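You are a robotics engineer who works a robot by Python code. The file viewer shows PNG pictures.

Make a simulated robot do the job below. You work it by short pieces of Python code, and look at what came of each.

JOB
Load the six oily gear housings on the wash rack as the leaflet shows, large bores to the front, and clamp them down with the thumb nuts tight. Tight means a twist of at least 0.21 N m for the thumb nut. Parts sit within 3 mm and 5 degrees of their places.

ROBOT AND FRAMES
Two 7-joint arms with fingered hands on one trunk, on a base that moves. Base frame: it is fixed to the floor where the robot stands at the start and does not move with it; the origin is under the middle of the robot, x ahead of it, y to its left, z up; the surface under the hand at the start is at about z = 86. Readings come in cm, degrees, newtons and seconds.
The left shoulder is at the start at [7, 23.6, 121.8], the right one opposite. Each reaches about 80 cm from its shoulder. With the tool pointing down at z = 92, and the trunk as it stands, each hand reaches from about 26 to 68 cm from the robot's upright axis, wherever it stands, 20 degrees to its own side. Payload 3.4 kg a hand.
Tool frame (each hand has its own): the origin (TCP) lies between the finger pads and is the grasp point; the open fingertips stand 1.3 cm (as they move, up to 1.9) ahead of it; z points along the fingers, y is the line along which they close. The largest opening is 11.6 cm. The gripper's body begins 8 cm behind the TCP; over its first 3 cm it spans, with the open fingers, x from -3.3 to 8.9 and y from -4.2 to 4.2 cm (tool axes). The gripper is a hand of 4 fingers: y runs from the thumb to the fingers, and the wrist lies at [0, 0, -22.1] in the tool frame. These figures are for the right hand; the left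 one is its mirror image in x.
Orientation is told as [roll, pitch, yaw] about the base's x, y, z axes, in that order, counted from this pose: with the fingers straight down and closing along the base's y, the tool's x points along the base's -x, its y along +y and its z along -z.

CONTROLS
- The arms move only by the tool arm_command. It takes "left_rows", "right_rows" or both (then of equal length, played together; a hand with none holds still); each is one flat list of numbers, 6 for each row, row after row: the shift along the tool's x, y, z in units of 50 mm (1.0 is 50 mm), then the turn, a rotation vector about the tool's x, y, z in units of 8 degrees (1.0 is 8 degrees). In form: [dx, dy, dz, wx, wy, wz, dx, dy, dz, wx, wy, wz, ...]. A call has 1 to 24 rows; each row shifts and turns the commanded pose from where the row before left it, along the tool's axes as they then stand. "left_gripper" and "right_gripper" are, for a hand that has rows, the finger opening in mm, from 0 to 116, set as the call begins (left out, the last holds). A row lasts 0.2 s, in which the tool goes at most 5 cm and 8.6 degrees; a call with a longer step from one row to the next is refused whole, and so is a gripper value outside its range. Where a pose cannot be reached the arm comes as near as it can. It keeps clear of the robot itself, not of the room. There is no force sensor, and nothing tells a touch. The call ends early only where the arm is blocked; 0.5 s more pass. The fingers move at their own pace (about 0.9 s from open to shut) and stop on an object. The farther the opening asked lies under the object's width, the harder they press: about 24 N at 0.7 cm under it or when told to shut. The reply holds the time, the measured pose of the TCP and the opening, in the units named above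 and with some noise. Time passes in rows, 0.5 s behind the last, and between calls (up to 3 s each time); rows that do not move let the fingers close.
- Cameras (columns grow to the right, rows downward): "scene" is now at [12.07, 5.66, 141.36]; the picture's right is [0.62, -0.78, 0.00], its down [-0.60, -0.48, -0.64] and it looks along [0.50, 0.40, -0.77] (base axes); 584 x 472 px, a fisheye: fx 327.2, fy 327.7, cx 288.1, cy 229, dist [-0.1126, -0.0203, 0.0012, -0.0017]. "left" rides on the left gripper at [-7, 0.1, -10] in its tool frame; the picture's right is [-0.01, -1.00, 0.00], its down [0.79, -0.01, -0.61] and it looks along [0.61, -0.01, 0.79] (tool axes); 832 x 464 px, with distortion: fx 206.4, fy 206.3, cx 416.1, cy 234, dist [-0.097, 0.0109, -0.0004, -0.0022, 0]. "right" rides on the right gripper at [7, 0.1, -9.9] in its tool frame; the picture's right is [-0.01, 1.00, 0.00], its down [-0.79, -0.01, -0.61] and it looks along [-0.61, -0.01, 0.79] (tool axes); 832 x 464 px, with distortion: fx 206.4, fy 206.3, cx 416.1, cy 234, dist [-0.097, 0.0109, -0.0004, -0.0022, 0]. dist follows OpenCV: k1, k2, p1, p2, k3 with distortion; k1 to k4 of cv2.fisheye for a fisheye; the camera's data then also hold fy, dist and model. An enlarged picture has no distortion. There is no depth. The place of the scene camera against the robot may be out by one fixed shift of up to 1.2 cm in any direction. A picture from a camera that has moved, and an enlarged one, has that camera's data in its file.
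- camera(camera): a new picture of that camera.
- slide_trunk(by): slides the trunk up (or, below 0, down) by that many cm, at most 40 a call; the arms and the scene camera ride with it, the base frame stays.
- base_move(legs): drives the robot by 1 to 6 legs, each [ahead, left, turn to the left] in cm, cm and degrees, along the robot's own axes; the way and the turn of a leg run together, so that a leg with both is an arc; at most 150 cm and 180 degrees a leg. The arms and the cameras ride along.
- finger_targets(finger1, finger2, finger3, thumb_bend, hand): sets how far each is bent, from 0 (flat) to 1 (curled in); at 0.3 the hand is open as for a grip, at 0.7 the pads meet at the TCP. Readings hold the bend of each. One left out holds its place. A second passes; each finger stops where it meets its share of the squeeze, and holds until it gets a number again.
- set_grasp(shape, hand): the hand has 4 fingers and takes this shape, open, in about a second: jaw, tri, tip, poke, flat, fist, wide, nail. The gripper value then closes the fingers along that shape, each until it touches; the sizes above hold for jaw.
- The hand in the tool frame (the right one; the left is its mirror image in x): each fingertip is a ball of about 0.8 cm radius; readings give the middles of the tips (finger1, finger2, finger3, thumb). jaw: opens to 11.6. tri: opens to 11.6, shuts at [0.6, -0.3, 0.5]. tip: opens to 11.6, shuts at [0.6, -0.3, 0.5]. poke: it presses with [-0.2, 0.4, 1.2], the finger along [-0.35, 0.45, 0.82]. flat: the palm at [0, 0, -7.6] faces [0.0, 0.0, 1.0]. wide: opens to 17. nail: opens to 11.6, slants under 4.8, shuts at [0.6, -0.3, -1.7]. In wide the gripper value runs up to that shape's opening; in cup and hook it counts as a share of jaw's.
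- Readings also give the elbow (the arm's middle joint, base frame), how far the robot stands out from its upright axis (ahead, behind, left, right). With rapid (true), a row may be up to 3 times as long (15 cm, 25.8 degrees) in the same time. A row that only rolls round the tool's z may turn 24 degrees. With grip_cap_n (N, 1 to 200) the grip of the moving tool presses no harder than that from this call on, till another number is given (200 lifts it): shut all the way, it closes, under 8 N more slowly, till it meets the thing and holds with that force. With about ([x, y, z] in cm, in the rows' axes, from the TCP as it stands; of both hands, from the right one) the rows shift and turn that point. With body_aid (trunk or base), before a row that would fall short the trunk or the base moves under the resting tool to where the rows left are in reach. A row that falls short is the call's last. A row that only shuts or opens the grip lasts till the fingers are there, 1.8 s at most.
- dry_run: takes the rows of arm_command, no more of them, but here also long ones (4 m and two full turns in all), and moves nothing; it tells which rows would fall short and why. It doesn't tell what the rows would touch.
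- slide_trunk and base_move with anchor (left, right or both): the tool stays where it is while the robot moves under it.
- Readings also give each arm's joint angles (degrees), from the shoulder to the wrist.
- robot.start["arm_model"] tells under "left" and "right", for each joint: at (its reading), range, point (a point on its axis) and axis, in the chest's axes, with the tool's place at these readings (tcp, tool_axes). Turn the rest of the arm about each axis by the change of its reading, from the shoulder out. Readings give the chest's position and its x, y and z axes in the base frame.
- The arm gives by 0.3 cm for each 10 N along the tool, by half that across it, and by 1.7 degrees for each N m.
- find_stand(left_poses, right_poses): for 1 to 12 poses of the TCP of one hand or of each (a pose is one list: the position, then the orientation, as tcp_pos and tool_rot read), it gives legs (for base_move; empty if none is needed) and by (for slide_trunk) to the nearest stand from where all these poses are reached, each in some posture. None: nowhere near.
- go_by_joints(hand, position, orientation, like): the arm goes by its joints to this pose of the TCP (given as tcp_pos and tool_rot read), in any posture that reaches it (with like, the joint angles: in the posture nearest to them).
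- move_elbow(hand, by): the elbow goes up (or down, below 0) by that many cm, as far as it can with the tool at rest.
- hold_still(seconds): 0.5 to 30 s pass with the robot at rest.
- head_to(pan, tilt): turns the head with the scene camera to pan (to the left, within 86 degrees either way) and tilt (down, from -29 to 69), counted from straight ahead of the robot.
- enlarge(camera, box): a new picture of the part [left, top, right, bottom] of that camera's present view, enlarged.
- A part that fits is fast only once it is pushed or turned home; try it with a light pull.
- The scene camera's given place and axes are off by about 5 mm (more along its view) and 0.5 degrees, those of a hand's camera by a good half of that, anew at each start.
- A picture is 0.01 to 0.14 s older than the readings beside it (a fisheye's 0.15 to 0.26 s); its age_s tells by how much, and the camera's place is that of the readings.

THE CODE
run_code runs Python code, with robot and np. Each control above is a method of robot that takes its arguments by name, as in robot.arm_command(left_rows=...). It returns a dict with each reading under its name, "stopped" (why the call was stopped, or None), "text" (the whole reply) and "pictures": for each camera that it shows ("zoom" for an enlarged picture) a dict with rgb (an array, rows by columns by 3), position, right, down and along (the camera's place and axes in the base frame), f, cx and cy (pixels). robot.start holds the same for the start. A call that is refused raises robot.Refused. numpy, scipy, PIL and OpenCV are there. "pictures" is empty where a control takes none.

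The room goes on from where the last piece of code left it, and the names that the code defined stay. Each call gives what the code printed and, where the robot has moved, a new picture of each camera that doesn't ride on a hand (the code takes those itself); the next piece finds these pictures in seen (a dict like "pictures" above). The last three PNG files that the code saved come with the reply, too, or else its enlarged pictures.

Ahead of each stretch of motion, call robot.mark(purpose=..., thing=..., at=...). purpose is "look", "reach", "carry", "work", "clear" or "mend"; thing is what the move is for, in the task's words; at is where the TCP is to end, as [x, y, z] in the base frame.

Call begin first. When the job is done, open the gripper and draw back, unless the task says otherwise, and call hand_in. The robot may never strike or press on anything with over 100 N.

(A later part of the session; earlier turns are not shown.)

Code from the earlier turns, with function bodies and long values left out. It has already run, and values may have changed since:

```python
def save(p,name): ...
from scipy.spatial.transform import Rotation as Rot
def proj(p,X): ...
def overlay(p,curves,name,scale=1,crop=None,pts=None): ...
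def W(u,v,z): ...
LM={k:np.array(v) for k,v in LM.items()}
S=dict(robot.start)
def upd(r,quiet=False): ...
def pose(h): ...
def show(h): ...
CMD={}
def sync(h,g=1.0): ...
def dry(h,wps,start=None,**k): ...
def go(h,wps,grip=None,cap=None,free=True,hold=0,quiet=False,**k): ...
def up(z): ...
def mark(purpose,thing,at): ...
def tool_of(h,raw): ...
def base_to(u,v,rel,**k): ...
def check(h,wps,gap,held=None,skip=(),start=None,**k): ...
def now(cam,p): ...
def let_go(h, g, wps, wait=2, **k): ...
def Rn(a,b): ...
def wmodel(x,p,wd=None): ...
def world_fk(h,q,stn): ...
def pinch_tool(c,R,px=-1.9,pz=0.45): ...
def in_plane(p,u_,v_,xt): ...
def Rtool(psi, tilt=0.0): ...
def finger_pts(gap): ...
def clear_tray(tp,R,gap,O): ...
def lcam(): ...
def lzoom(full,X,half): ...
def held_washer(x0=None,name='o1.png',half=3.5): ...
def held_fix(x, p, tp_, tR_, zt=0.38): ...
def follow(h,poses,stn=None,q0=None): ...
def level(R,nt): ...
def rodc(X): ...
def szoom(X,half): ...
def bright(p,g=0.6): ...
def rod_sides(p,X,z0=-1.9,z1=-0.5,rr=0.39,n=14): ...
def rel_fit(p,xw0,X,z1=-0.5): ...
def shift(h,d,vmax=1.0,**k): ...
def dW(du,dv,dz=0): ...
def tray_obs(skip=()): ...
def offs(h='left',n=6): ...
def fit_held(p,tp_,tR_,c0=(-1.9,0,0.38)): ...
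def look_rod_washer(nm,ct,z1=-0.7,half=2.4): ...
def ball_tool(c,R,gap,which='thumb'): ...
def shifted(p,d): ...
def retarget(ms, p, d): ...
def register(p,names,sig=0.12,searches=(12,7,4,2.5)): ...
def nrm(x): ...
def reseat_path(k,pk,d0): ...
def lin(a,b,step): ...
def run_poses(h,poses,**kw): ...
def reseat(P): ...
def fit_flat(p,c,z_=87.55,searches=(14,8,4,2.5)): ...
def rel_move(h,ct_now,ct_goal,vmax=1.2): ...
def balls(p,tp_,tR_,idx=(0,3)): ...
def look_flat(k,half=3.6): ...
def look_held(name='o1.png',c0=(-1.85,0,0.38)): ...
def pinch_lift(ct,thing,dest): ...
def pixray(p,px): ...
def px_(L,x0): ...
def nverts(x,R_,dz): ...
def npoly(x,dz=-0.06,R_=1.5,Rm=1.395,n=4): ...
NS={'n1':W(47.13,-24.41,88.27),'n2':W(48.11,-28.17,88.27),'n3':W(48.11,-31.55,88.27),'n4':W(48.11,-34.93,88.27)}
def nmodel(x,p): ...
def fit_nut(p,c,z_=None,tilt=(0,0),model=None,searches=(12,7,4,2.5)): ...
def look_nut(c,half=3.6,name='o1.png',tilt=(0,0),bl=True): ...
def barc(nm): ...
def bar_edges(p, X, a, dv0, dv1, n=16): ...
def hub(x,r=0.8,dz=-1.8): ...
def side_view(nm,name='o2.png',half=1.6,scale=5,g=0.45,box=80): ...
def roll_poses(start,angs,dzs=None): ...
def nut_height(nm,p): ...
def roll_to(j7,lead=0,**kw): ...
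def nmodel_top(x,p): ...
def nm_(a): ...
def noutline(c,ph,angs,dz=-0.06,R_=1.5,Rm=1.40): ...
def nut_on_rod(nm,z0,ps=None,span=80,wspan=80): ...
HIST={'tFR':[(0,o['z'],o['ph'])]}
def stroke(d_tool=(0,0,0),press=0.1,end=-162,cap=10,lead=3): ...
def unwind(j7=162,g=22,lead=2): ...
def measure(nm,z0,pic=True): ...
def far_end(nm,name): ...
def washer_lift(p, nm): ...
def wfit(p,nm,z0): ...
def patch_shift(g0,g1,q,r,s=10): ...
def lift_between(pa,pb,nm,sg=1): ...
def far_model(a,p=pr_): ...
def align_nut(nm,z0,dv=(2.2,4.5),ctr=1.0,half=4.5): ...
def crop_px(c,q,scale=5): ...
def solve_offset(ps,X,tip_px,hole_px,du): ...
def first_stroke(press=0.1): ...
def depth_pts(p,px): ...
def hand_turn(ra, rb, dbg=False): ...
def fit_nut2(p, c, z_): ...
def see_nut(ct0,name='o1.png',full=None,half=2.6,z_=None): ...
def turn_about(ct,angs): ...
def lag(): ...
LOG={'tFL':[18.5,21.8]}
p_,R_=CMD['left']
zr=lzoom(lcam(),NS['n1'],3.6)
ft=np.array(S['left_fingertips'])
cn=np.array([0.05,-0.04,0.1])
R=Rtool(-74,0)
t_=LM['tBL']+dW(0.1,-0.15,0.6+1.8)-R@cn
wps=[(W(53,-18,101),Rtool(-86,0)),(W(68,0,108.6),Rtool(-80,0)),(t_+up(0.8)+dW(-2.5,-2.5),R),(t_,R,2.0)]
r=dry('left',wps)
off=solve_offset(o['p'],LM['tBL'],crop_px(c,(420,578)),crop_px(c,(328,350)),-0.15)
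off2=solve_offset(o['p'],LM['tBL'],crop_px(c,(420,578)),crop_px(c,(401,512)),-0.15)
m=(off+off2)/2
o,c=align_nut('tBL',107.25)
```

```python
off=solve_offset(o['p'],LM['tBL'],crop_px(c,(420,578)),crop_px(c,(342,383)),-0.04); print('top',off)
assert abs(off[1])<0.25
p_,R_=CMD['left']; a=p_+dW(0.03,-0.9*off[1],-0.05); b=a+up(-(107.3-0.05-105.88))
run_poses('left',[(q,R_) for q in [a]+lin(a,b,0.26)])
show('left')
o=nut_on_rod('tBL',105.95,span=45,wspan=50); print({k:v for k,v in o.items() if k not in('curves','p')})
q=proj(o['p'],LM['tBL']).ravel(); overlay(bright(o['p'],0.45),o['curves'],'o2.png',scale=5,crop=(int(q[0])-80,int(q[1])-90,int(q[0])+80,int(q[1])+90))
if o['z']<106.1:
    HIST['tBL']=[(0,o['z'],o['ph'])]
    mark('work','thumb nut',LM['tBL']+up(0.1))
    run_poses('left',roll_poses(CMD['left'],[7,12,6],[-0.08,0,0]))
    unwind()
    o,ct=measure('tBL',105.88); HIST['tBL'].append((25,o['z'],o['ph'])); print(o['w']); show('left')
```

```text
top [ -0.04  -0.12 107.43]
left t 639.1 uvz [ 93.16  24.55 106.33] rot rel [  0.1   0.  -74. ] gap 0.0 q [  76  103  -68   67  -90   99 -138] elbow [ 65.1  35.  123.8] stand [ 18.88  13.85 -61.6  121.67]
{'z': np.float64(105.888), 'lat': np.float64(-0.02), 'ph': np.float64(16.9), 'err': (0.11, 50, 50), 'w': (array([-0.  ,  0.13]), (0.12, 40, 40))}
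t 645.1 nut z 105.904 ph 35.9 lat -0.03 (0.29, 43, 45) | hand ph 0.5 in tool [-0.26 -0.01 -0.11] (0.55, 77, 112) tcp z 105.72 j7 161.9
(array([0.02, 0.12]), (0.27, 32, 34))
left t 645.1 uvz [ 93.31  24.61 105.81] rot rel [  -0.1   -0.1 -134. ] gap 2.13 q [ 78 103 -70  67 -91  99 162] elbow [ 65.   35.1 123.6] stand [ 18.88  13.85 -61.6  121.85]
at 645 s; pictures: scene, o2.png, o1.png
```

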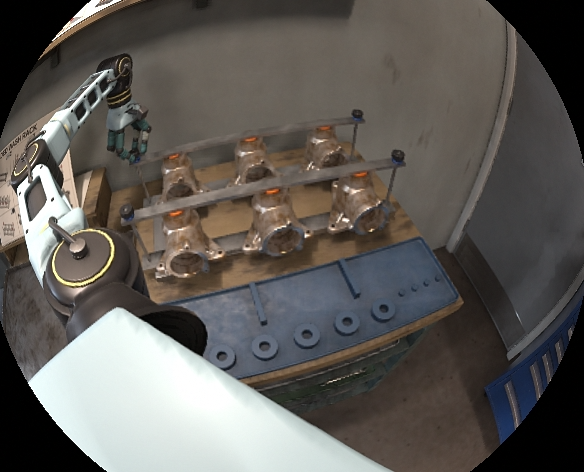

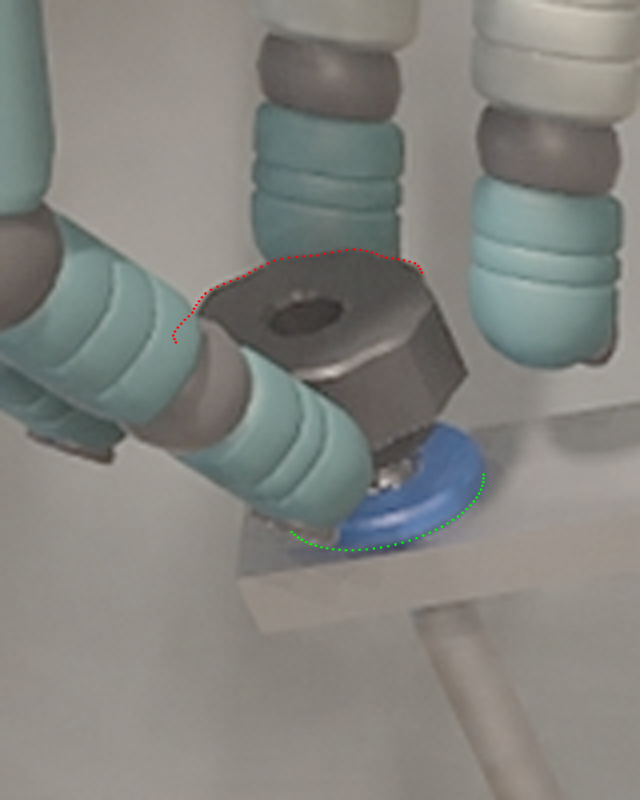

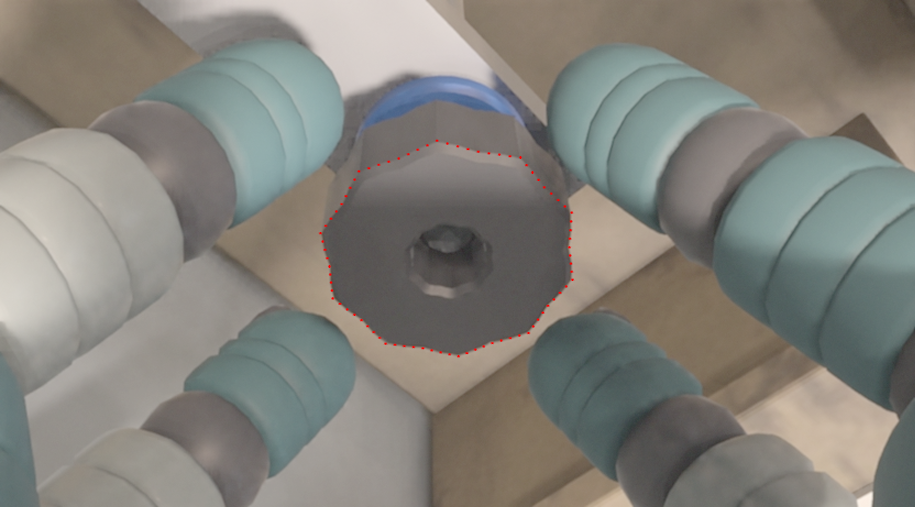

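```python
for i in range(4):
    d=(-0.17,0,-0.03) if i==0 else (0,0,0)
    a=stroke(d,press=0.1)
    if i==3: break
    unwind()
    o,ct=measure('tBL',o['z']-0.11); HIST['tBL'].append((a,o['z'],o['ph'])); print('   washer',o['w'], 'abs z',round(o['z']+o['w'][0][1]-0.125,3))
    if i==0 and HIST['tBL'][-2][1]-(o['z']+o['w'][0][1]-0.125)<0.04: break
show('left')
```

```text
t 654.4 nut z 105.774 ph 8.7 lat -0.01 (0.18, 39, 44) | hand ph 8.2 in tool [ 0.   -0.02 -0.04] (0.96, 55, 109) tcp z 105.65 j7 161.6
   washer (array([-0.01,  0.14]), (0.2, 33, 40)) abs z 105.789
t 664.4 nut z 105.708 ph 10.0 lat -0.11 (0.16, 37, 45) | hand ph 11.7 in tool [ 0.03  0.04 -0.1 ] (0.81, 62, 104) tcp z 105.55 j7 162.2
   washer (array([0.07, 0.09]), (0.64, 31, 40)) abs z 105.671
t 674.9 nut z 105.608 ph 11.2 lat -0.16 (0.17, 40, 46) | hand ph 10.8 in tool [-0.05  0.03 -0.05] (0.68, 68, 103) tcp z 105.45 j7 161.6
   washer (array([0.1 , 0.08]), (0.89, 24, 40)) abs z 105.558
left t 680.4 uvz [ 93.25  24.38 105.48] rot rel [  0.2   0.1 -98.4] gap 0.15 q [  79  104  -72   69  -90   98 -162] elbow [ 64.7  35.2 123.8] stand [ 18.88  13.85 -61.6  121.79]
at 680 s; pictures: scene, o2.png, o1.png
```

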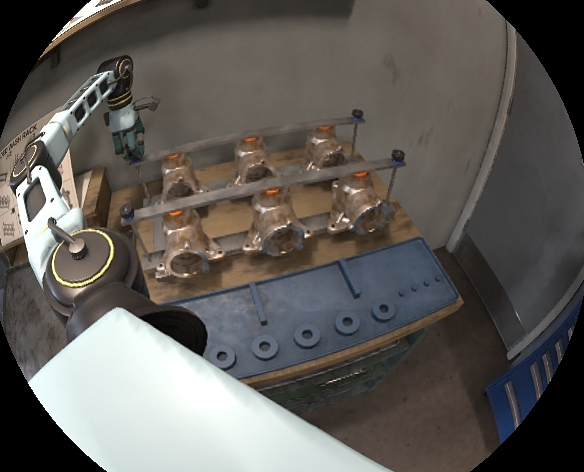

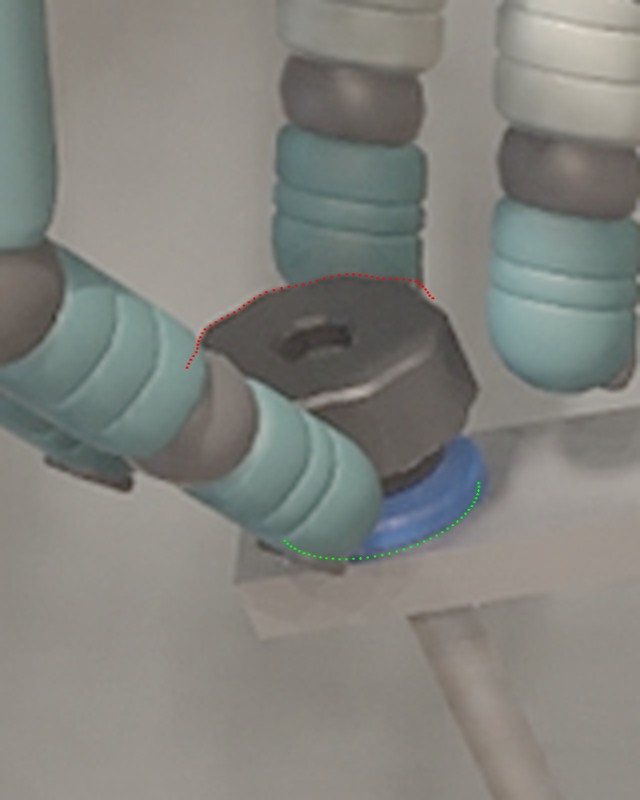

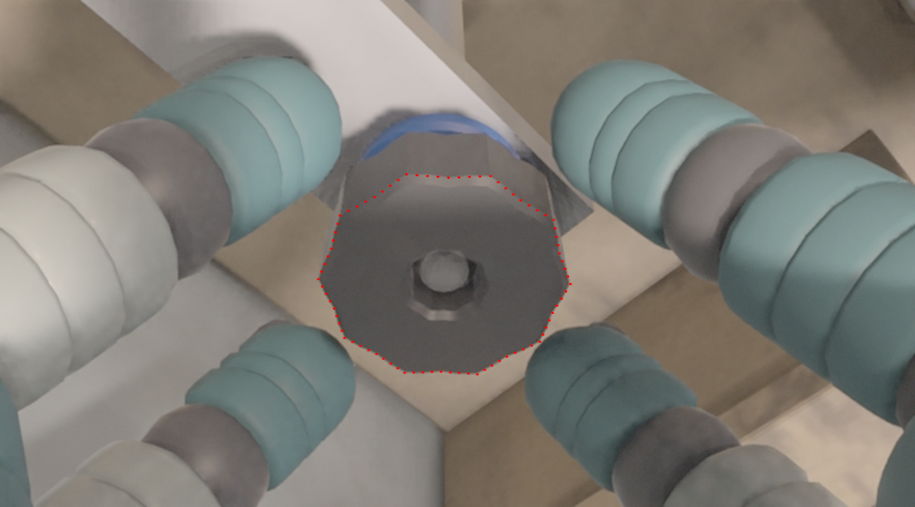

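```python
p_,R_=CMD['left']; axis=p_.copy()
ps=roll_poses(CMD['left'],roll_to(125,lead=2)); R1=ps[-1][1]
ps+=[(q,R1) for q in lin(p_,axis+R1@np.array([1.9,0,0]),0.8)]
run_poses('left',ps,left_gripper=38,grip_cap_n=200); show('left')
ct,ph,rel,e=see_nut((-1.9,0,0.05),z_=105.44); print(np.round(ct,2),round(ph,1),round(rel,1),e,lag())
```

```text
left t 686.1 uvz [ 95.12  24.8  105.52] rot rel [  -0.2   -0.1 -171.9] gap 3.91 q [ 78  99 -69  60 -93  98 120] elbow [ 66.4  33.5 122.9] stand [ 18.88  13.85 -61.6  121.95]
[-1.97  0.04 -0.1 ] 8.9 16.4 (0.27, 88, 96) (array([ 0.2, -0.1,  0.1]), array([-0.06, -0.1 , -0.17]))
at 686 s; pictures: scene, o1.png
```

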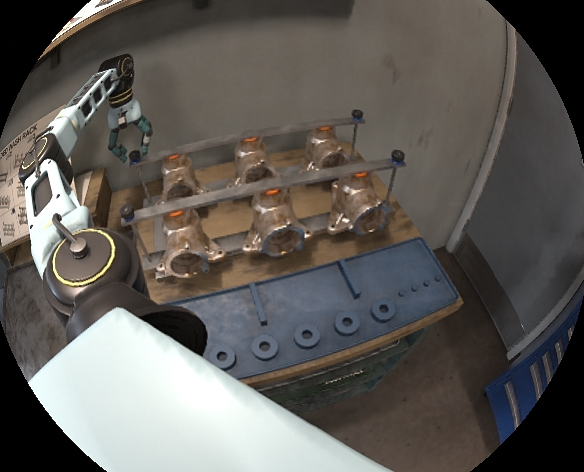

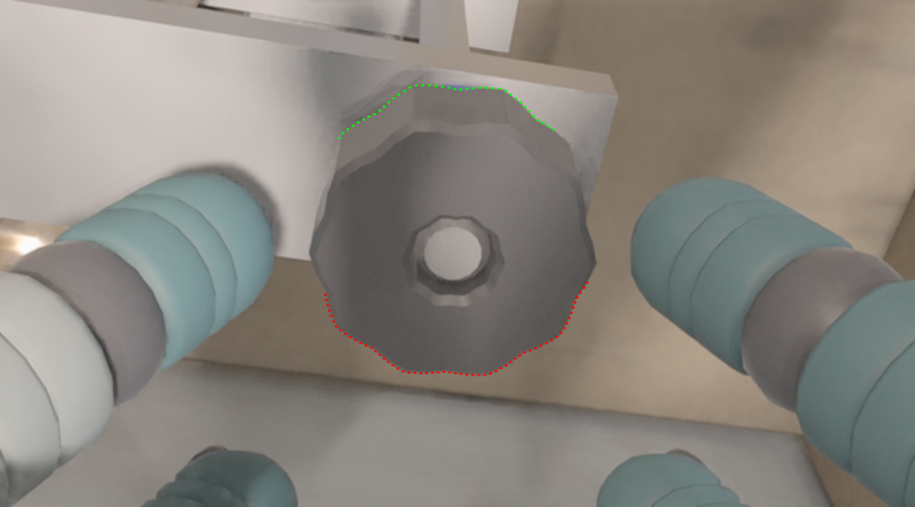

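```python
def tighten(nm,first=72,maxsteps=7,lag_goal=0.62,axisT=(-1.9,0.03,0),ph0=None,rel0=None):
    axisT=np.array(axisT,float)
    l0=lag()[0][2]
    p_,R_=CMD['left']
    ps=[(p_,R_)]*4+turn_about(axisT,[8]*(first//8))
    run_poses('left',ps,left_gripper=0,grip_cap_n=200)
    tot=first; out=[]
    for i in range(maxsteps+1):
        r2=lcam(); ct1,ph,rel,e=see_nut((-1.9,0,0.0),name='o1.png',full=r2)
        L=lag(); slip=(rel-rel0+9)%36-9
        print('hand',tot,'slip',round(slip,1),'lag',round(l0-L[0][2],2),np.round(ct1,2),e,L[1],S['left_joint angles'][6])
        out.append((tot,slip,l0-L[0][2]))
        if l0-L[0][2]>=lag_goal-1e-6 or slip>9.5 or e[1]<35 or S['left_joint angles'][6]<-145 or i==maxsteps: break
        st=16 if l0-L[0][2]>=0.45 else 24
        run_poses('left',turn_about(axisT,[8]*(st//8))); tot+=st
    LOG[nm]=out
    return r2,l0
mark('work','thumb nut',LM['tBL']+up(0.1))
r2,l0=tighten('tBL',first=72,rel0=rel)
```

```text
hand 72 slip 7.0 lag 0.1 [-2.06  0.15 -0.  ] (0.7, 60, 90) [ 0.01  0.05 -0.14] 53.1
hand 96 slip -1.0 lag 0.2 [-2.07  0.1   0.  ] (0.79, 26, 46) [0.08 0.01 0.07] 30.9
at 691 s; pictures: scene, o1.png
```

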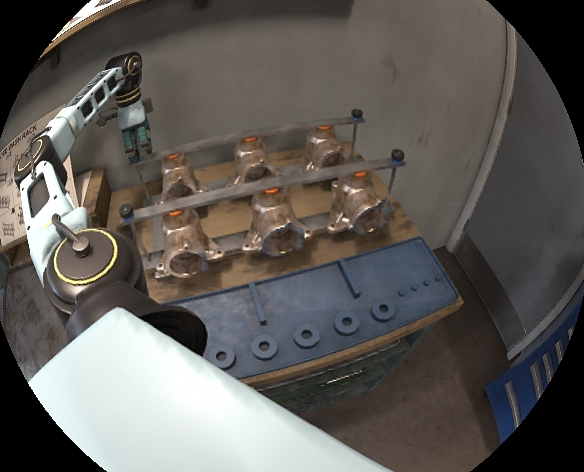

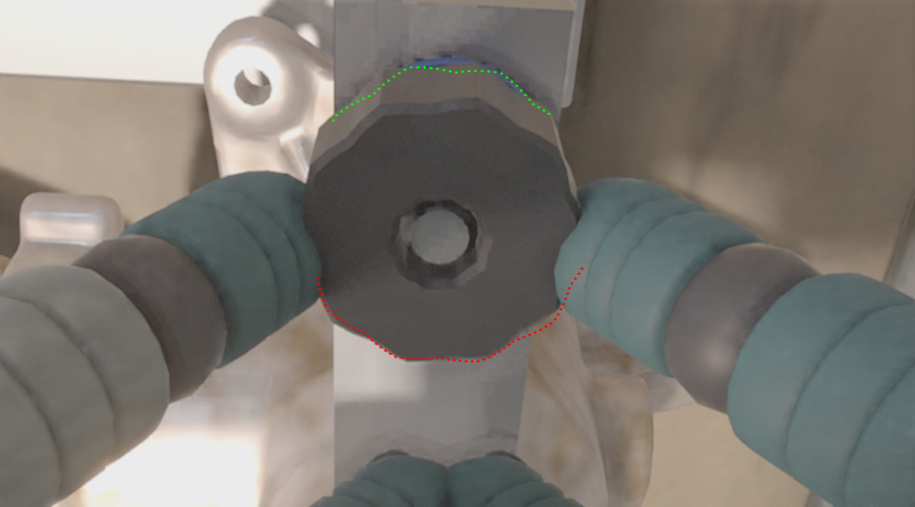

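```python
def see_nut2(full,c0=(-2.0,0.05),name='o1.png'):
    tp_,tR_=tool_of('left',full)
    zr=lzoom(full,tp_+tR_@np.array([-2.0,0,0.0]),2.6); p=now('left',zr); tp_,tR_=tool_of('left',zr)
    best=None
    for dx in (0,-0.15,0.15,-0.35):
      for dy in (0,0.12,-0.12):
        c=tp_+tR_@np.array([c0[0]+dx,c0[1]+dy,0.0])
        try: x,e,cur=fit_nut2(p,c,c[2])
        except Exception: continue
        sc=e[1]-30*e[0]
        if best is None or sc>best[0]: best=(sc,x,e,cur)
      if best is not None and best[0]>55: break
    sc,x,e,cur=best
    if name: overlay(bright(p,0.45),cur,name,scale=1.1)
    yaw=np.degrees(np.arctan2(-tR_[1,0],-tR_[0,0]))
    return tR_.T@(x[:3]-tp_),x[5],(x[5]-yaw)%36,e
ct1,ph,rel1,e=see_nut2(r2,(-2.1,0.1)); print(np.round(ct1,2),round(ph,1),round(rel1,1),e,'rel0',round(rel,1))
def tighten_steps(nm,l0,rel0,ct1,ph,lag_goal=0.6,maxsteps=8,L=0.0):
    axisT=np.array([-1.9,0.03,0]); out=LOG.setdefault(nm+'2',[])
    for i in range(maxsteps):
        st=16 if L>=0.45 else 24
        p_,R_=CMD['left']; dx=float(np.clip(0.7*(ct1[0]+1.92),-0.15,0.15)); CMD0=CMD['left']
        CMD['left']=(p_+R_@np.array([dx,0,0]),R_); ps=turn_about(axisT,[8]*(st//8)); CMD['left']=CMD0
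        run_poses('left',ps)
        r2=lcam(); ct1,ph2,rel,e=see_nut2(r2,ct1[:2])
        Lg=lag(); L=l0-Lg[0][2]; turned=(ph-ph2+5)%36-5; ph=ph2
        print('hand',st,'nut',round(turned,1),'rel',round(rel,1),'lag',round(L,2),np.round(ct1,2),e,Lg[1],S['left_joint angles'][6])
        out.append((st,turned,L))
        if L>=lag_goal-1e-6 or turned<0.6*st or S['left_joint angles'][6]<-145: break
    return r2,ct1,ph,L
r2,ct1,ph,L=tighten_steps('tBL',l0,rel,ct1,ph)
```

```text
[-2.08  0.17  0.  ] 26.7 22.2 (0.49, 47, 72) rel0 16.4
hand 24 nut 23.4 rel 22.8 lag 0.1 [-2.08  0.18  0.  ] (0.43, 69, 86) [0.32 0.04 0.04] 8.3
hand 24 nut 24.5 rel 22.5 lag 0.1 [-2.02  0.14 -0.  ] (0.57, 49, 88) [0.45 0.01 0.04] -15.3
hand 24 nut 23.2 rel 23.2 lag 0.2 [-2.    0.09 -0.  ] (0.38, 54, 83) [ 0.38 -0.1  -0.11] -39.8
hand 24 nut 22.4 rel 25.0 lag 0.1 [-2.04 -0.01  0.  ] (0.43, 67, 91) [ 0.52 -0.08 -0.01] -64.7
hand 24 nut 21.3 rel 27.2 lag 0.3 [-2.06 -0.1   0.  ] (0.29, 71, 84) [ 0.51 -0.15  0.01] -90.1
hand 24 nut 10.4 rel 5.1 lag 0.0 [-1.83 -0.16 -0.  ] (0.22, 78, 90) [-0.01 -0.22 -0.11] -115.9
at 699 s; pictures: scene, o1.png
```

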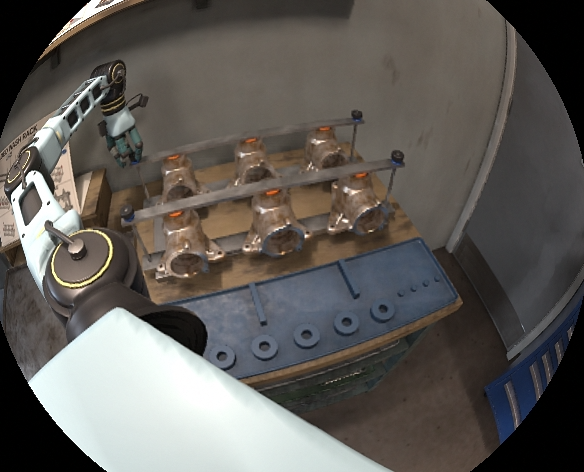

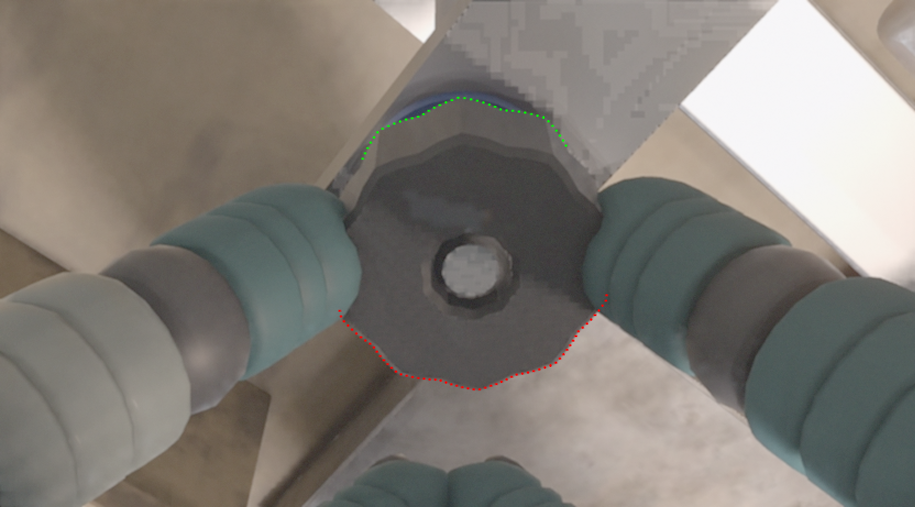

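```python
axisT=np.array([-1.9,-0.05,0])
for i in range(3):
    run_poses('left',turn_about(axisT,[6,6]))
    r2=lcam(); ct1,ph2,rel,e=see_nut2(r2,ct1[:2])
    Lg=lag(); turned=(ph-ph2+5)%36-5; ph=ph2
    print('hand 12 nut',round(turned,1),'rel',round(rel,1),'lag',Lg,np.round(ct1,2),e,S['left_joint angles'],S['left_fingertips'])
    if turned<4 and i>0: break
```

```text
hand 12 nut 10.0 rel 6.8 lag (array([ 0.1,  0.2, -0.3]), array([-0.05, -0.33, -0.08])) [-1.84 -0.16 -0.  ] (0.34, 68, 95) [78.7, 106.6, -73.2, 69.6, -89.1, 97.0, -128.5] [[-1.89, 1.63, 0.29], [1.93, 0.48, 0.31], [1.87, -0.46, 0.34], [-1.99, -2.12, 0.4]]
hand 12 nut 9.7 rel 8.9 lag (array([ 0.2,  0.1, -0.4]), array([-0.01, -0.36, -0.13])) [-1.85 -0.17  0.  ] (0.81, 46, 82) [77.9, 106.0, -72.4, 68.2, -89.2, 96.9, -141.1] [[-1.89, 1.63, 0.29], [1.93, 0.48, 0.31], [1.87, -0.46, 0.34], [-1.99, -2.12, 0.4]]
hand 12 nut 10.7 rel 10.5 lag (array([ 0.1,  0.3, -0.2]), array([-0.08, -0.33, -0.06])) [-1.86 -0.2  -0.  ] (0.71, 54, 82) [77.0, 104.9, -71.5, 66.3, -89.5, 97.0, -154.1] [[-1.89, 1.63, 0.29], [1.93, 0.48, 0.31], [1.87, -0.46, 0.34], [-1.99, -2.12, 0.4]]
at 702 s; pictures: scene, o1.png
```

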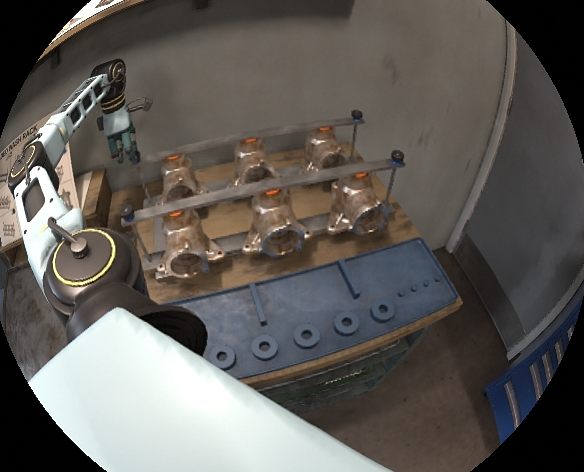

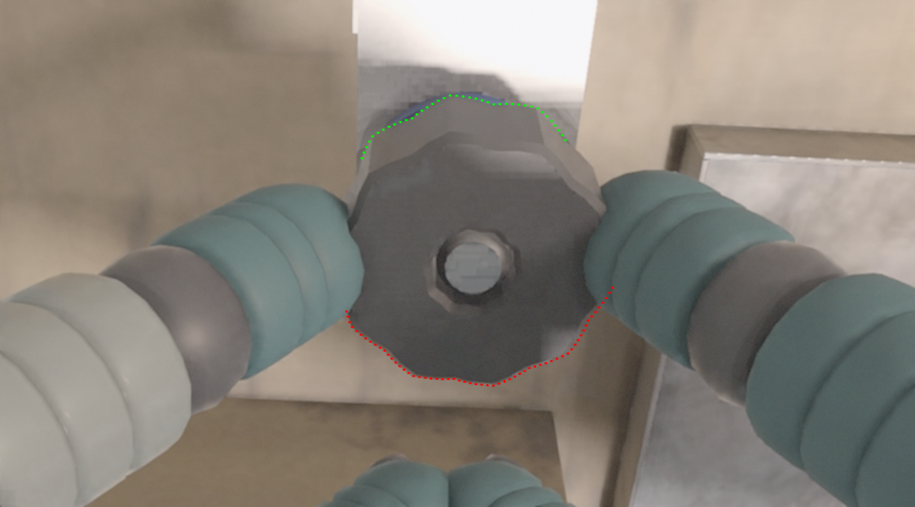

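```python
p_,R_=CMD['left']; jl=np.array(S['left_joint angles'])
run_poses('left',[(p_,R_)]*2,left_gripper=38)
ru=lcam(); print('spring-back',hand_turn(r2,ru),lag(),np.round(np.array(S['left_joint angles'])-jl,1))
ct1,ph,rel,e=see_nut2(ru,(-1.9,-0.1)); print(np.round(ct1,2),round(ph,1),round(rel,1),e)
def regrip_pose(ct1,rel,n36):
    # roll back about the nut so that the fingertips face two notches, and recentre
    back=rel+36*n36     # ccw turn lowers rel
    n=int(np.ceil(back/8.2)); p_,R_=CMD['left']; c=p_+R_@np.r_[ct1[:2],0]; out=[]
    for i in range(n):
        f=(i+1)/n; R1=R_@Rot.from_euler('z',-back*f,degrees=True).as_matrix()
        ctk=(1-f)*np.r_[ct1[:2],0]+f*np.array([-1.88,0,0]); out.append((c-R1@ctk,R1))
    return out
run_poses('left',regrip_pose(ct1,rel,2))
ru=lcam(); ct1,ph,rel,e=see_nut2(ru,(-1.9,0)); print(np.round(ct1,2),round(ph,1),round(rel,1),e,lag(),S['left_joint angles'])
```

```text
spring-back (array([-0.02, -0.03,  0.33,  0.11,  0.25,  0.05]), 0.184, 294) (array([ 0. ,  0.2, -0. ]), array([-0.01,  0.09, -0.18])) [ 0.  -0.1  0.1 -0.2 -0.1 -0.1 -0.4]
[-1.97 -0.37 -0.  ] 15.9 11.5 (0.64, 53, 86)
[-1.75  0.04 -0.  ] 14.8 35.0 (0.56, 77, 99) (array([0.1 , 0.  , 0.06]), array([-0.03,  0.03,  0.02])) [79.9, 107.9, -74.0, 75.2, -88.6, 96.9, -65.1]
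at 706 s; pictures: scene, o1.png
```

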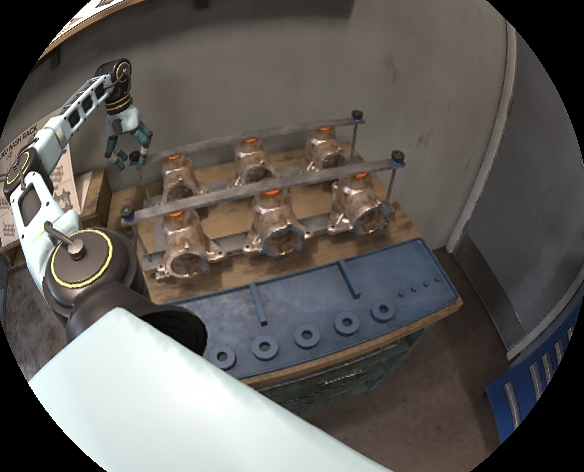

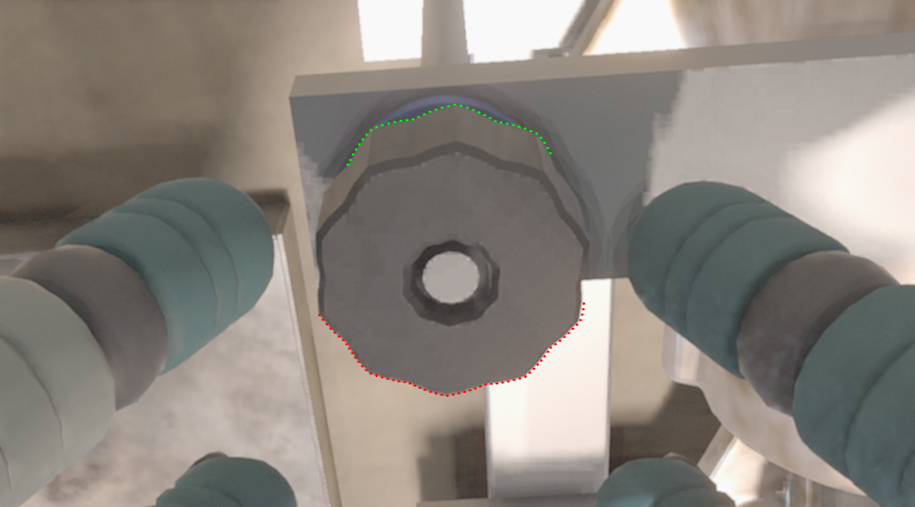

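```python
import inspect
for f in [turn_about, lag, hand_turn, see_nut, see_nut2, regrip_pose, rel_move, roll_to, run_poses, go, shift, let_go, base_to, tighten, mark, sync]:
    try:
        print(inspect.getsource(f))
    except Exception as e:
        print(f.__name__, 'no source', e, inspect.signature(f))
print(ct1, ph, rel)
show()
```

```text
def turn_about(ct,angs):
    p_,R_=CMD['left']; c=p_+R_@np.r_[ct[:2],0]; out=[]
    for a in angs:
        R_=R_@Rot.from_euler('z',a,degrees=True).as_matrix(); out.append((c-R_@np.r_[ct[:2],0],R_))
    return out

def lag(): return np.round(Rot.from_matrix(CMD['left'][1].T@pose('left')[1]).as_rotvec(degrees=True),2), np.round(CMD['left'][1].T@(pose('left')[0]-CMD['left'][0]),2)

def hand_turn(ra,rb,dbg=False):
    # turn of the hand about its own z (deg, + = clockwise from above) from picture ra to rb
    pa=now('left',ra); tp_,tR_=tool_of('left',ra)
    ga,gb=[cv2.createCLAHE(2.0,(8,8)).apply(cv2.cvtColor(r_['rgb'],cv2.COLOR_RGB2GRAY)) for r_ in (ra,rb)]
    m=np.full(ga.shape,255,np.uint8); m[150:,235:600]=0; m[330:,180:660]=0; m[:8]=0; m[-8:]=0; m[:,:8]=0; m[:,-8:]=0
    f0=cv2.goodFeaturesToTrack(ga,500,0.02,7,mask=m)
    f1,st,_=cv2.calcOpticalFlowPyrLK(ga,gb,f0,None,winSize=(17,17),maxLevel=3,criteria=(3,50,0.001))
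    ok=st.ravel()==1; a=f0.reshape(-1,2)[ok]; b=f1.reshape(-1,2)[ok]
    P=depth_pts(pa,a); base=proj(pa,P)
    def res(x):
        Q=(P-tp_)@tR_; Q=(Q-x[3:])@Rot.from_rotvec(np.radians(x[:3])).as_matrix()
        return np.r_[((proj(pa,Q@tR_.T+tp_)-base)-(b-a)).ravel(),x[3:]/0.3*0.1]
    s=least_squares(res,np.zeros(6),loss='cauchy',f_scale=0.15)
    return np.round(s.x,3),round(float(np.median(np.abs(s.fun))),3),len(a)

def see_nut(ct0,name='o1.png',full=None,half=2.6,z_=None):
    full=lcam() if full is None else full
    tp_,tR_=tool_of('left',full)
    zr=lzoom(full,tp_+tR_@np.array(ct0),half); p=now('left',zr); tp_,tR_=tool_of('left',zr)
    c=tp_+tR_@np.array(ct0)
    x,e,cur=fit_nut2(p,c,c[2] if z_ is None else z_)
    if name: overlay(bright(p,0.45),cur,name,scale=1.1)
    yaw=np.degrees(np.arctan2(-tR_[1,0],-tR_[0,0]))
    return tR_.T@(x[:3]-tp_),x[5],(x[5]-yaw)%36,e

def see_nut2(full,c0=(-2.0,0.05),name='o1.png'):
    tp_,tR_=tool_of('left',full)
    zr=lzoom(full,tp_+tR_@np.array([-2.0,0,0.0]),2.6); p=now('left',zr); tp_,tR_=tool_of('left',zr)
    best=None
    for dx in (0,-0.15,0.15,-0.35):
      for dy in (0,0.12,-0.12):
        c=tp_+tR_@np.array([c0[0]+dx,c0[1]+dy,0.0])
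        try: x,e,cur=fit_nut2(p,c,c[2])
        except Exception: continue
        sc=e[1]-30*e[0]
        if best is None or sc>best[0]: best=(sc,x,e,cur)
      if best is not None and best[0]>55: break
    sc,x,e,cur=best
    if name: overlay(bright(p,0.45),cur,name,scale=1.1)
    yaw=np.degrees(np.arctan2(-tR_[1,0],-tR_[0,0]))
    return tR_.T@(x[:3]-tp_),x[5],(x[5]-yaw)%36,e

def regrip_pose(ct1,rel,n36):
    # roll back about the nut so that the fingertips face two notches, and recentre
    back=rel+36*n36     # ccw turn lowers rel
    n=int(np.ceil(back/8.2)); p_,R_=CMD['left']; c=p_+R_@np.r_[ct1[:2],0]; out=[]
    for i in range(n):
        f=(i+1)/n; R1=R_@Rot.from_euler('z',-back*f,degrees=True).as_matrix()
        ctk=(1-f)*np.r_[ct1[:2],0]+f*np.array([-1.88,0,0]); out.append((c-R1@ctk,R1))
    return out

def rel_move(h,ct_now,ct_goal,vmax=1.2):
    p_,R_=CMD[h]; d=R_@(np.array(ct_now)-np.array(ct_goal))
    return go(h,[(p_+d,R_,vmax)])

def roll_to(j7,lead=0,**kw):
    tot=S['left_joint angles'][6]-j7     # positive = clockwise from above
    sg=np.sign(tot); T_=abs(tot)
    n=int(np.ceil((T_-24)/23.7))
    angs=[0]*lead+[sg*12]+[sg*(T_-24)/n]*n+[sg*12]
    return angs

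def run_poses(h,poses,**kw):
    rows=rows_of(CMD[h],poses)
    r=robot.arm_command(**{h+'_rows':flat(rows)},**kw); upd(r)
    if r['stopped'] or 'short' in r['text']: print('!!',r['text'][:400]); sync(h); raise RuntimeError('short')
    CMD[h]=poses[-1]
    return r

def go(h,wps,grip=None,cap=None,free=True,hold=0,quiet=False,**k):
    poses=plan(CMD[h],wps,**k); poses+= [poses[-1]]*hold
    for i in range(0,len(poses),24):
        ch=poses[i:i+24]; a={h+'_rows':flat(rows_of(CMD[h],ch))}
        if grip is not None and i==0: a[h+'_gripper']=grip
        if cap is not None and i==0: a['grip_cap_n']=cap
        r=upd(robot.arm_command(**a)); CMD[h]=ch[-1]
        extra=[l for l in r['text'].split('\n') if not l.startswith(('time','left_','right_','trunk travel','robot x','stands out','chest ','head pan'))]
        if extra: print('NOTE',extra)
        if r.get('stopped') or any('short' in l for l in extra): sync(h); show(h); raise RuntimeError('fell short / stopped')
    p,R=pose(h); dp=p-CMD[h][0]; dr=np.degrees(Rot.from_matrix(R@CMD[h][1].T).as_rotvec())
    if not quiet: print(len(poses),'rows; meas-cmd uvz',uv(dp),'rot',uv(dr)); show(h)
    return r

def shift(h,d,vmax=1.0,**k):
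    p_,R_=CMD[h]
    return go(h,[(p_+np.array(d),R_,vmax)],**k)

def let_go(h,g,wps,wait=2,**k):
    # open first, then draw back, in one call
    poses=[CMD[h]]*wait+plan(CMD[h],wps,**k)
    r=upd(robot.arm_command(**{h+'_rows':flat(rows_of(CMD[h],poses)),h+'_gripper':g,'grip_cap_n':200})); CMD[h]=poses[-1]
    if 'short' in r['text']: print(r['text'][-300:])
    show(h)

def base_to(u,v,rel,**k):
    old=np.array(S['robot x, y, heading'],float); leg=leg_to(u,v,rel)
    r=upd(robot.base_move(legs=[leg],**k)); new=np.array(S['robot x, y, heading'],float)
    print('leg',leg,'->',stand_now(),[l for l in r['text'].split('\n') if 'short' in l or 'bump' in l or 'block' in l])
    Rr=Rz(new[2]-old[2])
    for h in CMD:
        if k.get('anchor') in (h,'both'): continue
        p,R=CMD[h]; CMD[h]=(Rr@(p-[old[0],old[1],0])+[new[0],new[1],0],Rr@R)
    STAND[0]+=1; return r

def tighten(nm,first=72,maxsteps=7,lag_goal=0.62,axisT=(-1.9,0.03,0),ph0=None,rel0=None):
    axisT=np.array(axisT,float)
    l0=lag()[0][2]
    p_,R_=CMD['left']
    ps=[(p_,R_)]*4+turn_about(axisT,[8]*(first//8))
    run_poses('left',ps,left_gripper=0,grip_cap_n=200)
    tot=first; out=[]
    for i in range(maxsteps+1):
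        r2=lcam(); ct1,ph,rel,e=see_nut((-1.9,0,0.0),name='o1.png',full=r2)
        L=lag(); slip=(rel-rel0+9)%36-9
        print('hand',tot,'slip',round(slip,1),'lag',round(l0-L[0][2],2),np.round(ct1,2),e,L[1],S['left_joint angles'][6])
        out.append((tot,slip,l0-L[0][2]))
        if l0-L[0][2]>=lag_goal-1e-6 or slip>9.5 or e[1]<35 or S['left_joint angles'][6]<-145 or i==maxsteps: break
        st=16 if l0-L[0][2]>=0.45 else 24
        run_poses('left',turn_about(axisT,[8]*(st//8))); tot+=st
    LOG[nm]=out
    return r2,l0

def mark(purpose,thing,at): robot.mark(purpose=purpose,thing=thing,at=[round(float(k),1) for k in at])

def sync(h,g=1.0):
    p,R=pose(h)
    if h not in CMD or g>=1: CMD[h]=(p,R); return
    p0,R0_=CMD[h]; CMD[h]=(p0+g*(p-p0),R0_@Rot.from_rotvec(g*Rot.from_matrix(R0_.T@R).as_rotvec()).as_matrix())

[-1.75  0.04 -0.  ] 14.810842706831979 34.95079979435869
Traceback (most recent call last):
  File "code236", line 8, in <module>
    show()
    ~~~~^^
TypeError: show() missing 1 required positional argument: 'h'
at 706 s; pictures: none, as the robot has not moved
```

```python
show('left'); print(lag())
ra=lcam(); c_,ph,rel,e=see_nut2(ra,(-1.8,0.04)); print(c_,ph,rel,e)
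print(LOG)
```

```text
left t 705.8 uvz [ 91.41  24.7  105.33] rot rel [-0.1  0.  -4.4] gap 3.86 q [ 80 108 -74  75 -89  97 -65] elbow [ 63.8  37.1 124.1] stand [ 18.88  13.85 -61.6  122.1 ]
(array([0.1 , 0.  , 0.06]), array([-0.03,  0.03,  0.02]))
[-1.75  0.04 -0.  ] 14.802943168414041 34.94290025594074 (0.58, 77, 99)
{'tFL': [18.5, 21.8, np.float64(20.6), np.float64(-2.6)], 'tBL': [(72, np.float64(6.9656204941347255), np.float64(0.1)), (96, np.float64(-1.0445565641381194), np.float64(0.2))], 'tBL2': [(24, np.float64(23.380528718553045), np.float64(0.1)), (24, np.float64(24.486354666469545), np.float64(0.1)), (24, np.float64(23.22144345830588), np.float64(0.2)), (24, np.float64(22.399349107707167), np.float64(0.1)), (24, np.float64(21.334748787150392), np.float64(0.30000000000000004)), (24, np.float64(10.429374648768764), np.float64(0.0))]}
at 706 s; pictures: o1.png
```

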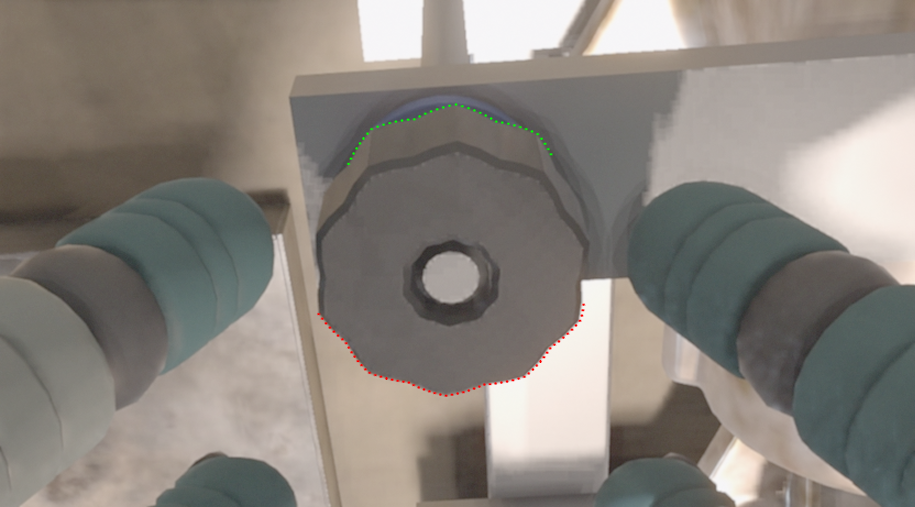

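```python
mark('work','back left thumb nut',pose('left')[0])
l0=lag()[0][2]; rel0=rel
p_,R_=CMD['left']; p1=p_+R_@np.array([0.12,0.02,0]); 
CMD_save=CMD['left']
axisT=np.array([-1.87,0.02,0])
CMD['left']=(p1,R_); ps=[(p1,R_)]*4+turn_about(axisT,[8,8,8]); CMD['left']=CMD_save
run_poses('left',ps,left_gripper=0,grip_cap_n=200)
r2=lcam(); c2,ph2,rel2,e=see_nut2(r2,(-1.9,0.03)); L=lag()
print('rel',rel2,'slip',(rel2-rel0+18)%36-18,'lag',l0-L[0][2],L,np.round(c2,2),e,S['left_joint angles'],S.get('left_opening'))
show('left')
```

```text
rel 22.289338144898213 slip -12.653562111042529 lag 0.1 (array([ 0.  ,  0.  , -0.04]), array([ 0.07, -0.08, -0.11])) [-1.95  0.07  0.  ] (0.61, 60, 96) [78.5, 108.6, -73.4, 74.7, -88.0, 96.5, -90.1] None
left t 707.9 uvz [ 91.38  25.4  105.46] rot rel [  0.    0.  -28.3] gap 1.86 q [ 78 109 -73  75 -88  96 -90] elbow [ 63.6  37.3 124.2] stand [ 18.88  13.85 -61.6  122.1 ]
at 708 s; pictures: scene, o1.png
```

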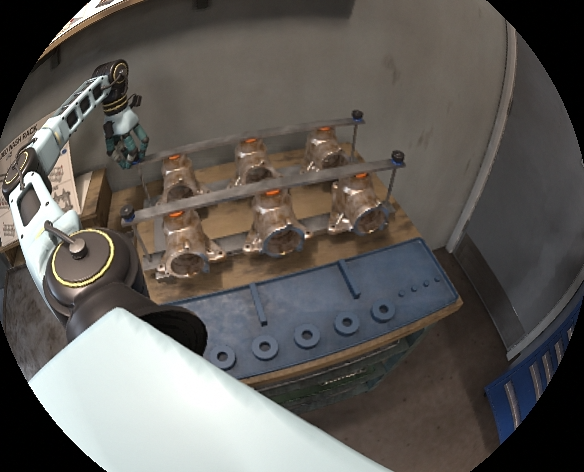

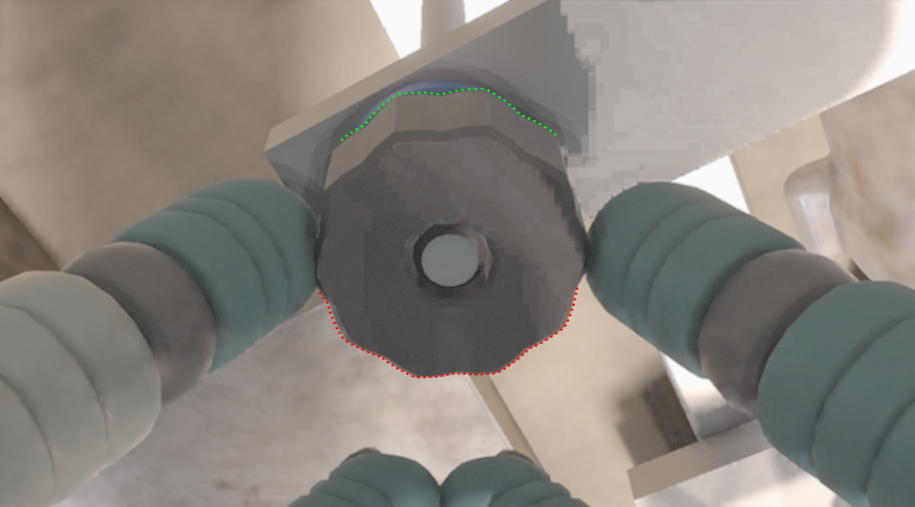

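```python
print('ph',ph,ph2)
def lagm(n=4):
    a=[];b=[]
    for i in range(n):
        upd(robot.camera(camera='left')); L=lag(); a.append(L[0]); b.append(L[1])
    return np.round(np.mean(a,0),3),np.round(np.mean(b,0),3)
print(lagm())
out=[]
for st in ([8,8],[4],[4],[4]):
    run_poses('left',turn_about(axisT,st))
    r2=lcam(); c2,ph2,rel2,e=see_nut2(r2,(-1.9,0.03)); L=lagm()
    print(sum(st),'ph',round(ph2,1),'rel',round(rel2,1),'lag',round(l0-L[0][2],2),L,np.round(c2,2),e,S['left_joint angles'][6])
```

```text
ph 14.802943168414041 14.17392411868294
(array([ 0.  ,  0.  , -0.04]), array([ 0.07, -0.08, -0.11]))
16 ph 12.1 rel 35.8 lag 0.39 (array([-0.1 ,  0.3 , -0.33]), array([ 0.25, -0.05, -0.1 ])) [-2.17  0.01 -0.  ] (0.16, 72, 78) -106.9
4 ph 10.1 rel 1.9 lag 0.4 (array([-0.1 ,  0.  , -0.34]), array([ 0.36,  0.02, -0.09])) [-2.2  0.  -0. ] (0.19, 74, 84) -111.2
4 ph 8.6 rel 4.1 lag 0.79 (array([-0.3 ,  0.1 , -0.73]), array([ 0.22, -0.08, -0.02])) [-2.2 -0.  -0. ] (0.32, 67, 84) -115.2
4 ph 7.6 rel 7.5 lag 0.29 (array([-0.3 ,  0.3 , -0.23]), array([0.15, 0.  , 0.01])) [-2.09  0.01  0.  ] (0.4, 68, 86) -119.7
at 711 s; pictures: scene, o1.png
```

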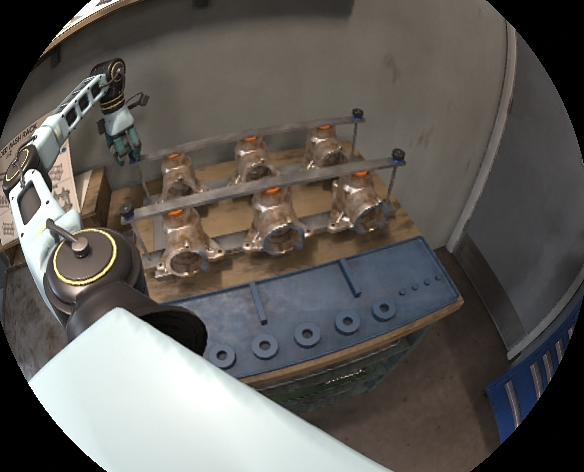

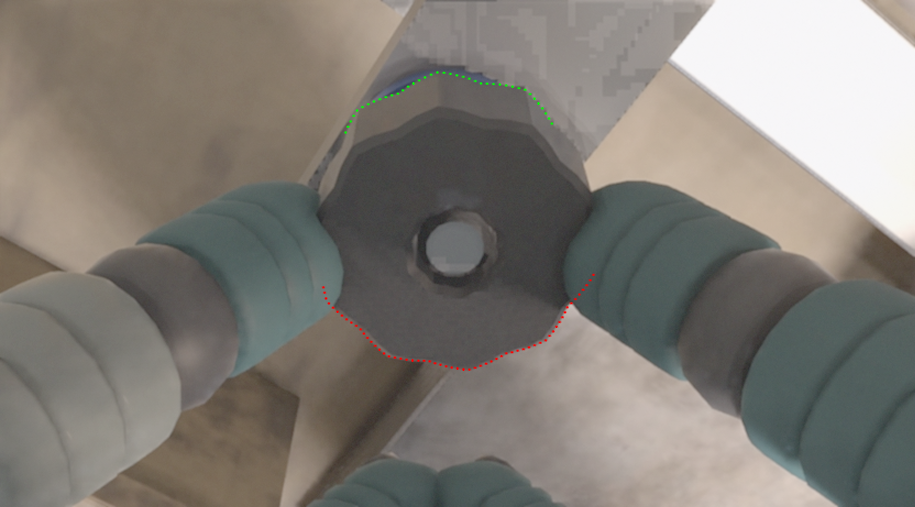

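```python
rl=lcam(); show('left'); print(lag())
p_,R_=CMD['left']
mark('clear','back left thumb nut',p_+up(2.9))
run_poses('left',[(p_,R_)]*2,left_gripper=40)
ru=lcam(); show('left'); print(lag(),S['left_joint angles'])
print(hand_turn(rl,ru))
c2,ph2,rel2,e=see_nut2(ru,(-1.9,0.03)); print(c2,ph2,rel2,e)
```

```text
left t 711.4 uvz [ 92.    26.24 105.34] rot rel [  0.3   0.3 -56.1] gap 1.81 q [  76  108  -71   72  -88   97 -120] elbow [ 63.7  37.1 123.8] stand [ 18.88  13.85 -61.6  121.62]
(array([-0.3 ,  0.3 , -0.23]), array([0.15, 0.  , 0.01]))
left t 712.7 uvz [ 92.07  26.09 105.39] rot rel [  0.2   0.3 -56.3] gap 4.06 q [  76  108  -71   72  -88   97 -120] elbow [ 63.5  36.9 124. ] stand [ 18.88  13.85 -61.6  121.66]
(array([-0.2 ,  0.3 , -0.03]), array([-0.02, -0.02, -0.04])) [76.0, 108.1, -71.1, 72.2, -87.9, 96.7, -119.9]
(array([-0.01,  0.03,  0.34, -0.2 , -0.11,  0.  ]), 0.241, 154)
[-1.93  0.08  0.  ] 7.6998743207138975 7.729108228569579 (0.32, 77, 93)
at 713 s; pictures: scene, o1.png
```

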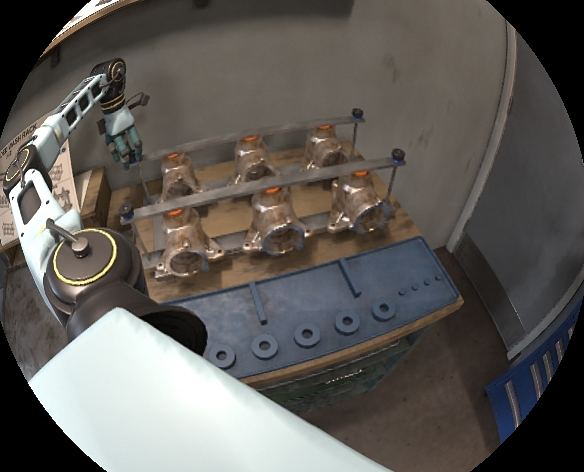

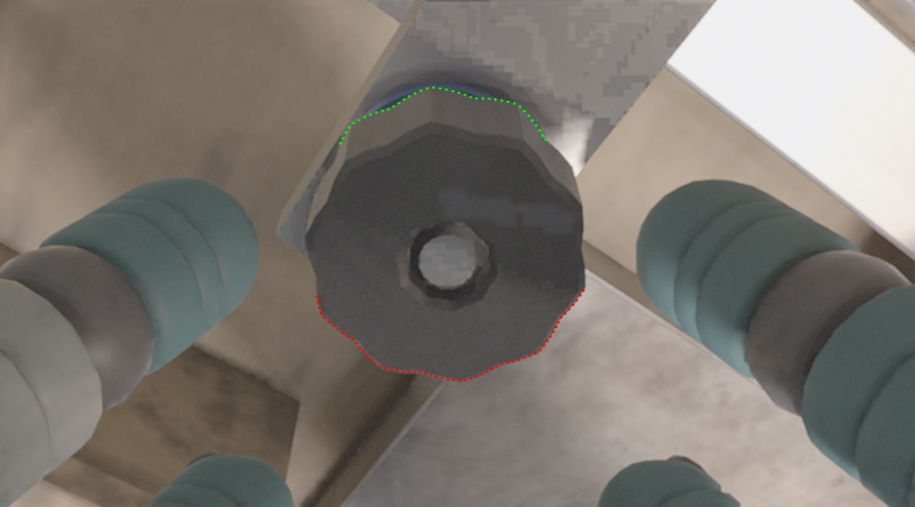

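```python
def regrip2(ct1,rel,n36,goal=(-1.74,0.03,0)):
    back=rel+36*n36
    n=max(1,int(np.ceil(abs(back)/8.2))); p_,R_=CMD['left']; c=p_+R_@np.r_[ct1[:2],0]; out=[]
    for i in range(n):
        f=(i+1)/n; R1=R_@Rot.from_euler('z',-back*f,degrees=True).as_matrix()
        ctk=(1-f)*np.r_[ct1[:2],0]+f*np.array(goal); out.append((c-R1@ctk,R1))
    return out
ps=regrip2(c2,rel2+2,1)
mark('reach','back left thumb nut',ps[-1][0])
run_poses('left',ps)
ru=lcam(); c3,ph3,rel3,e=see_nut2(ru,(-1.75,0.03)); print(c3,ph3,rel3,e,lag(),S['left_joint angles'])
print({k:v for k,v in S.items() if k.startswith('left')})
```

```text
[-1.72  0.1  -0.  ] 7.741689883250236 34.19256993319954 (0.62, 57, 96) (array([-0.  , -0.1 , -0.01]), array([-0.1 , -0.05, -0.13])) [76.5, 108.1, -71.1, 74.6, -87.6, 96.9, -71.7]
{'left_tcp_pos': [77.21, 55.15, 105.48], 'left_tool_rot': [0.0, -0.1, 9.8], 'left_finger_gap': 4.06, 'left_shape': 'tip', 'left_bend': [0.56, 0.57, 0.56, 0.56], 'left_fingertips': [[-1.85, 2.83, 0.51], [1.87, 2.87, 0.47], [1.91, -2.82, 0.38], [-1.88, -2.75, 0.39]], 'left_joint angles': [76.5, 108.1, -71.1, 74.6, -87.6, 96.9, -71.7], 'left_elbow': [46.67, 56.77, 124.0], "left joints allow a turn about the tool's z of": [100.0, -240.0]}
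at 715 s; pictures: scene, o1.png
```

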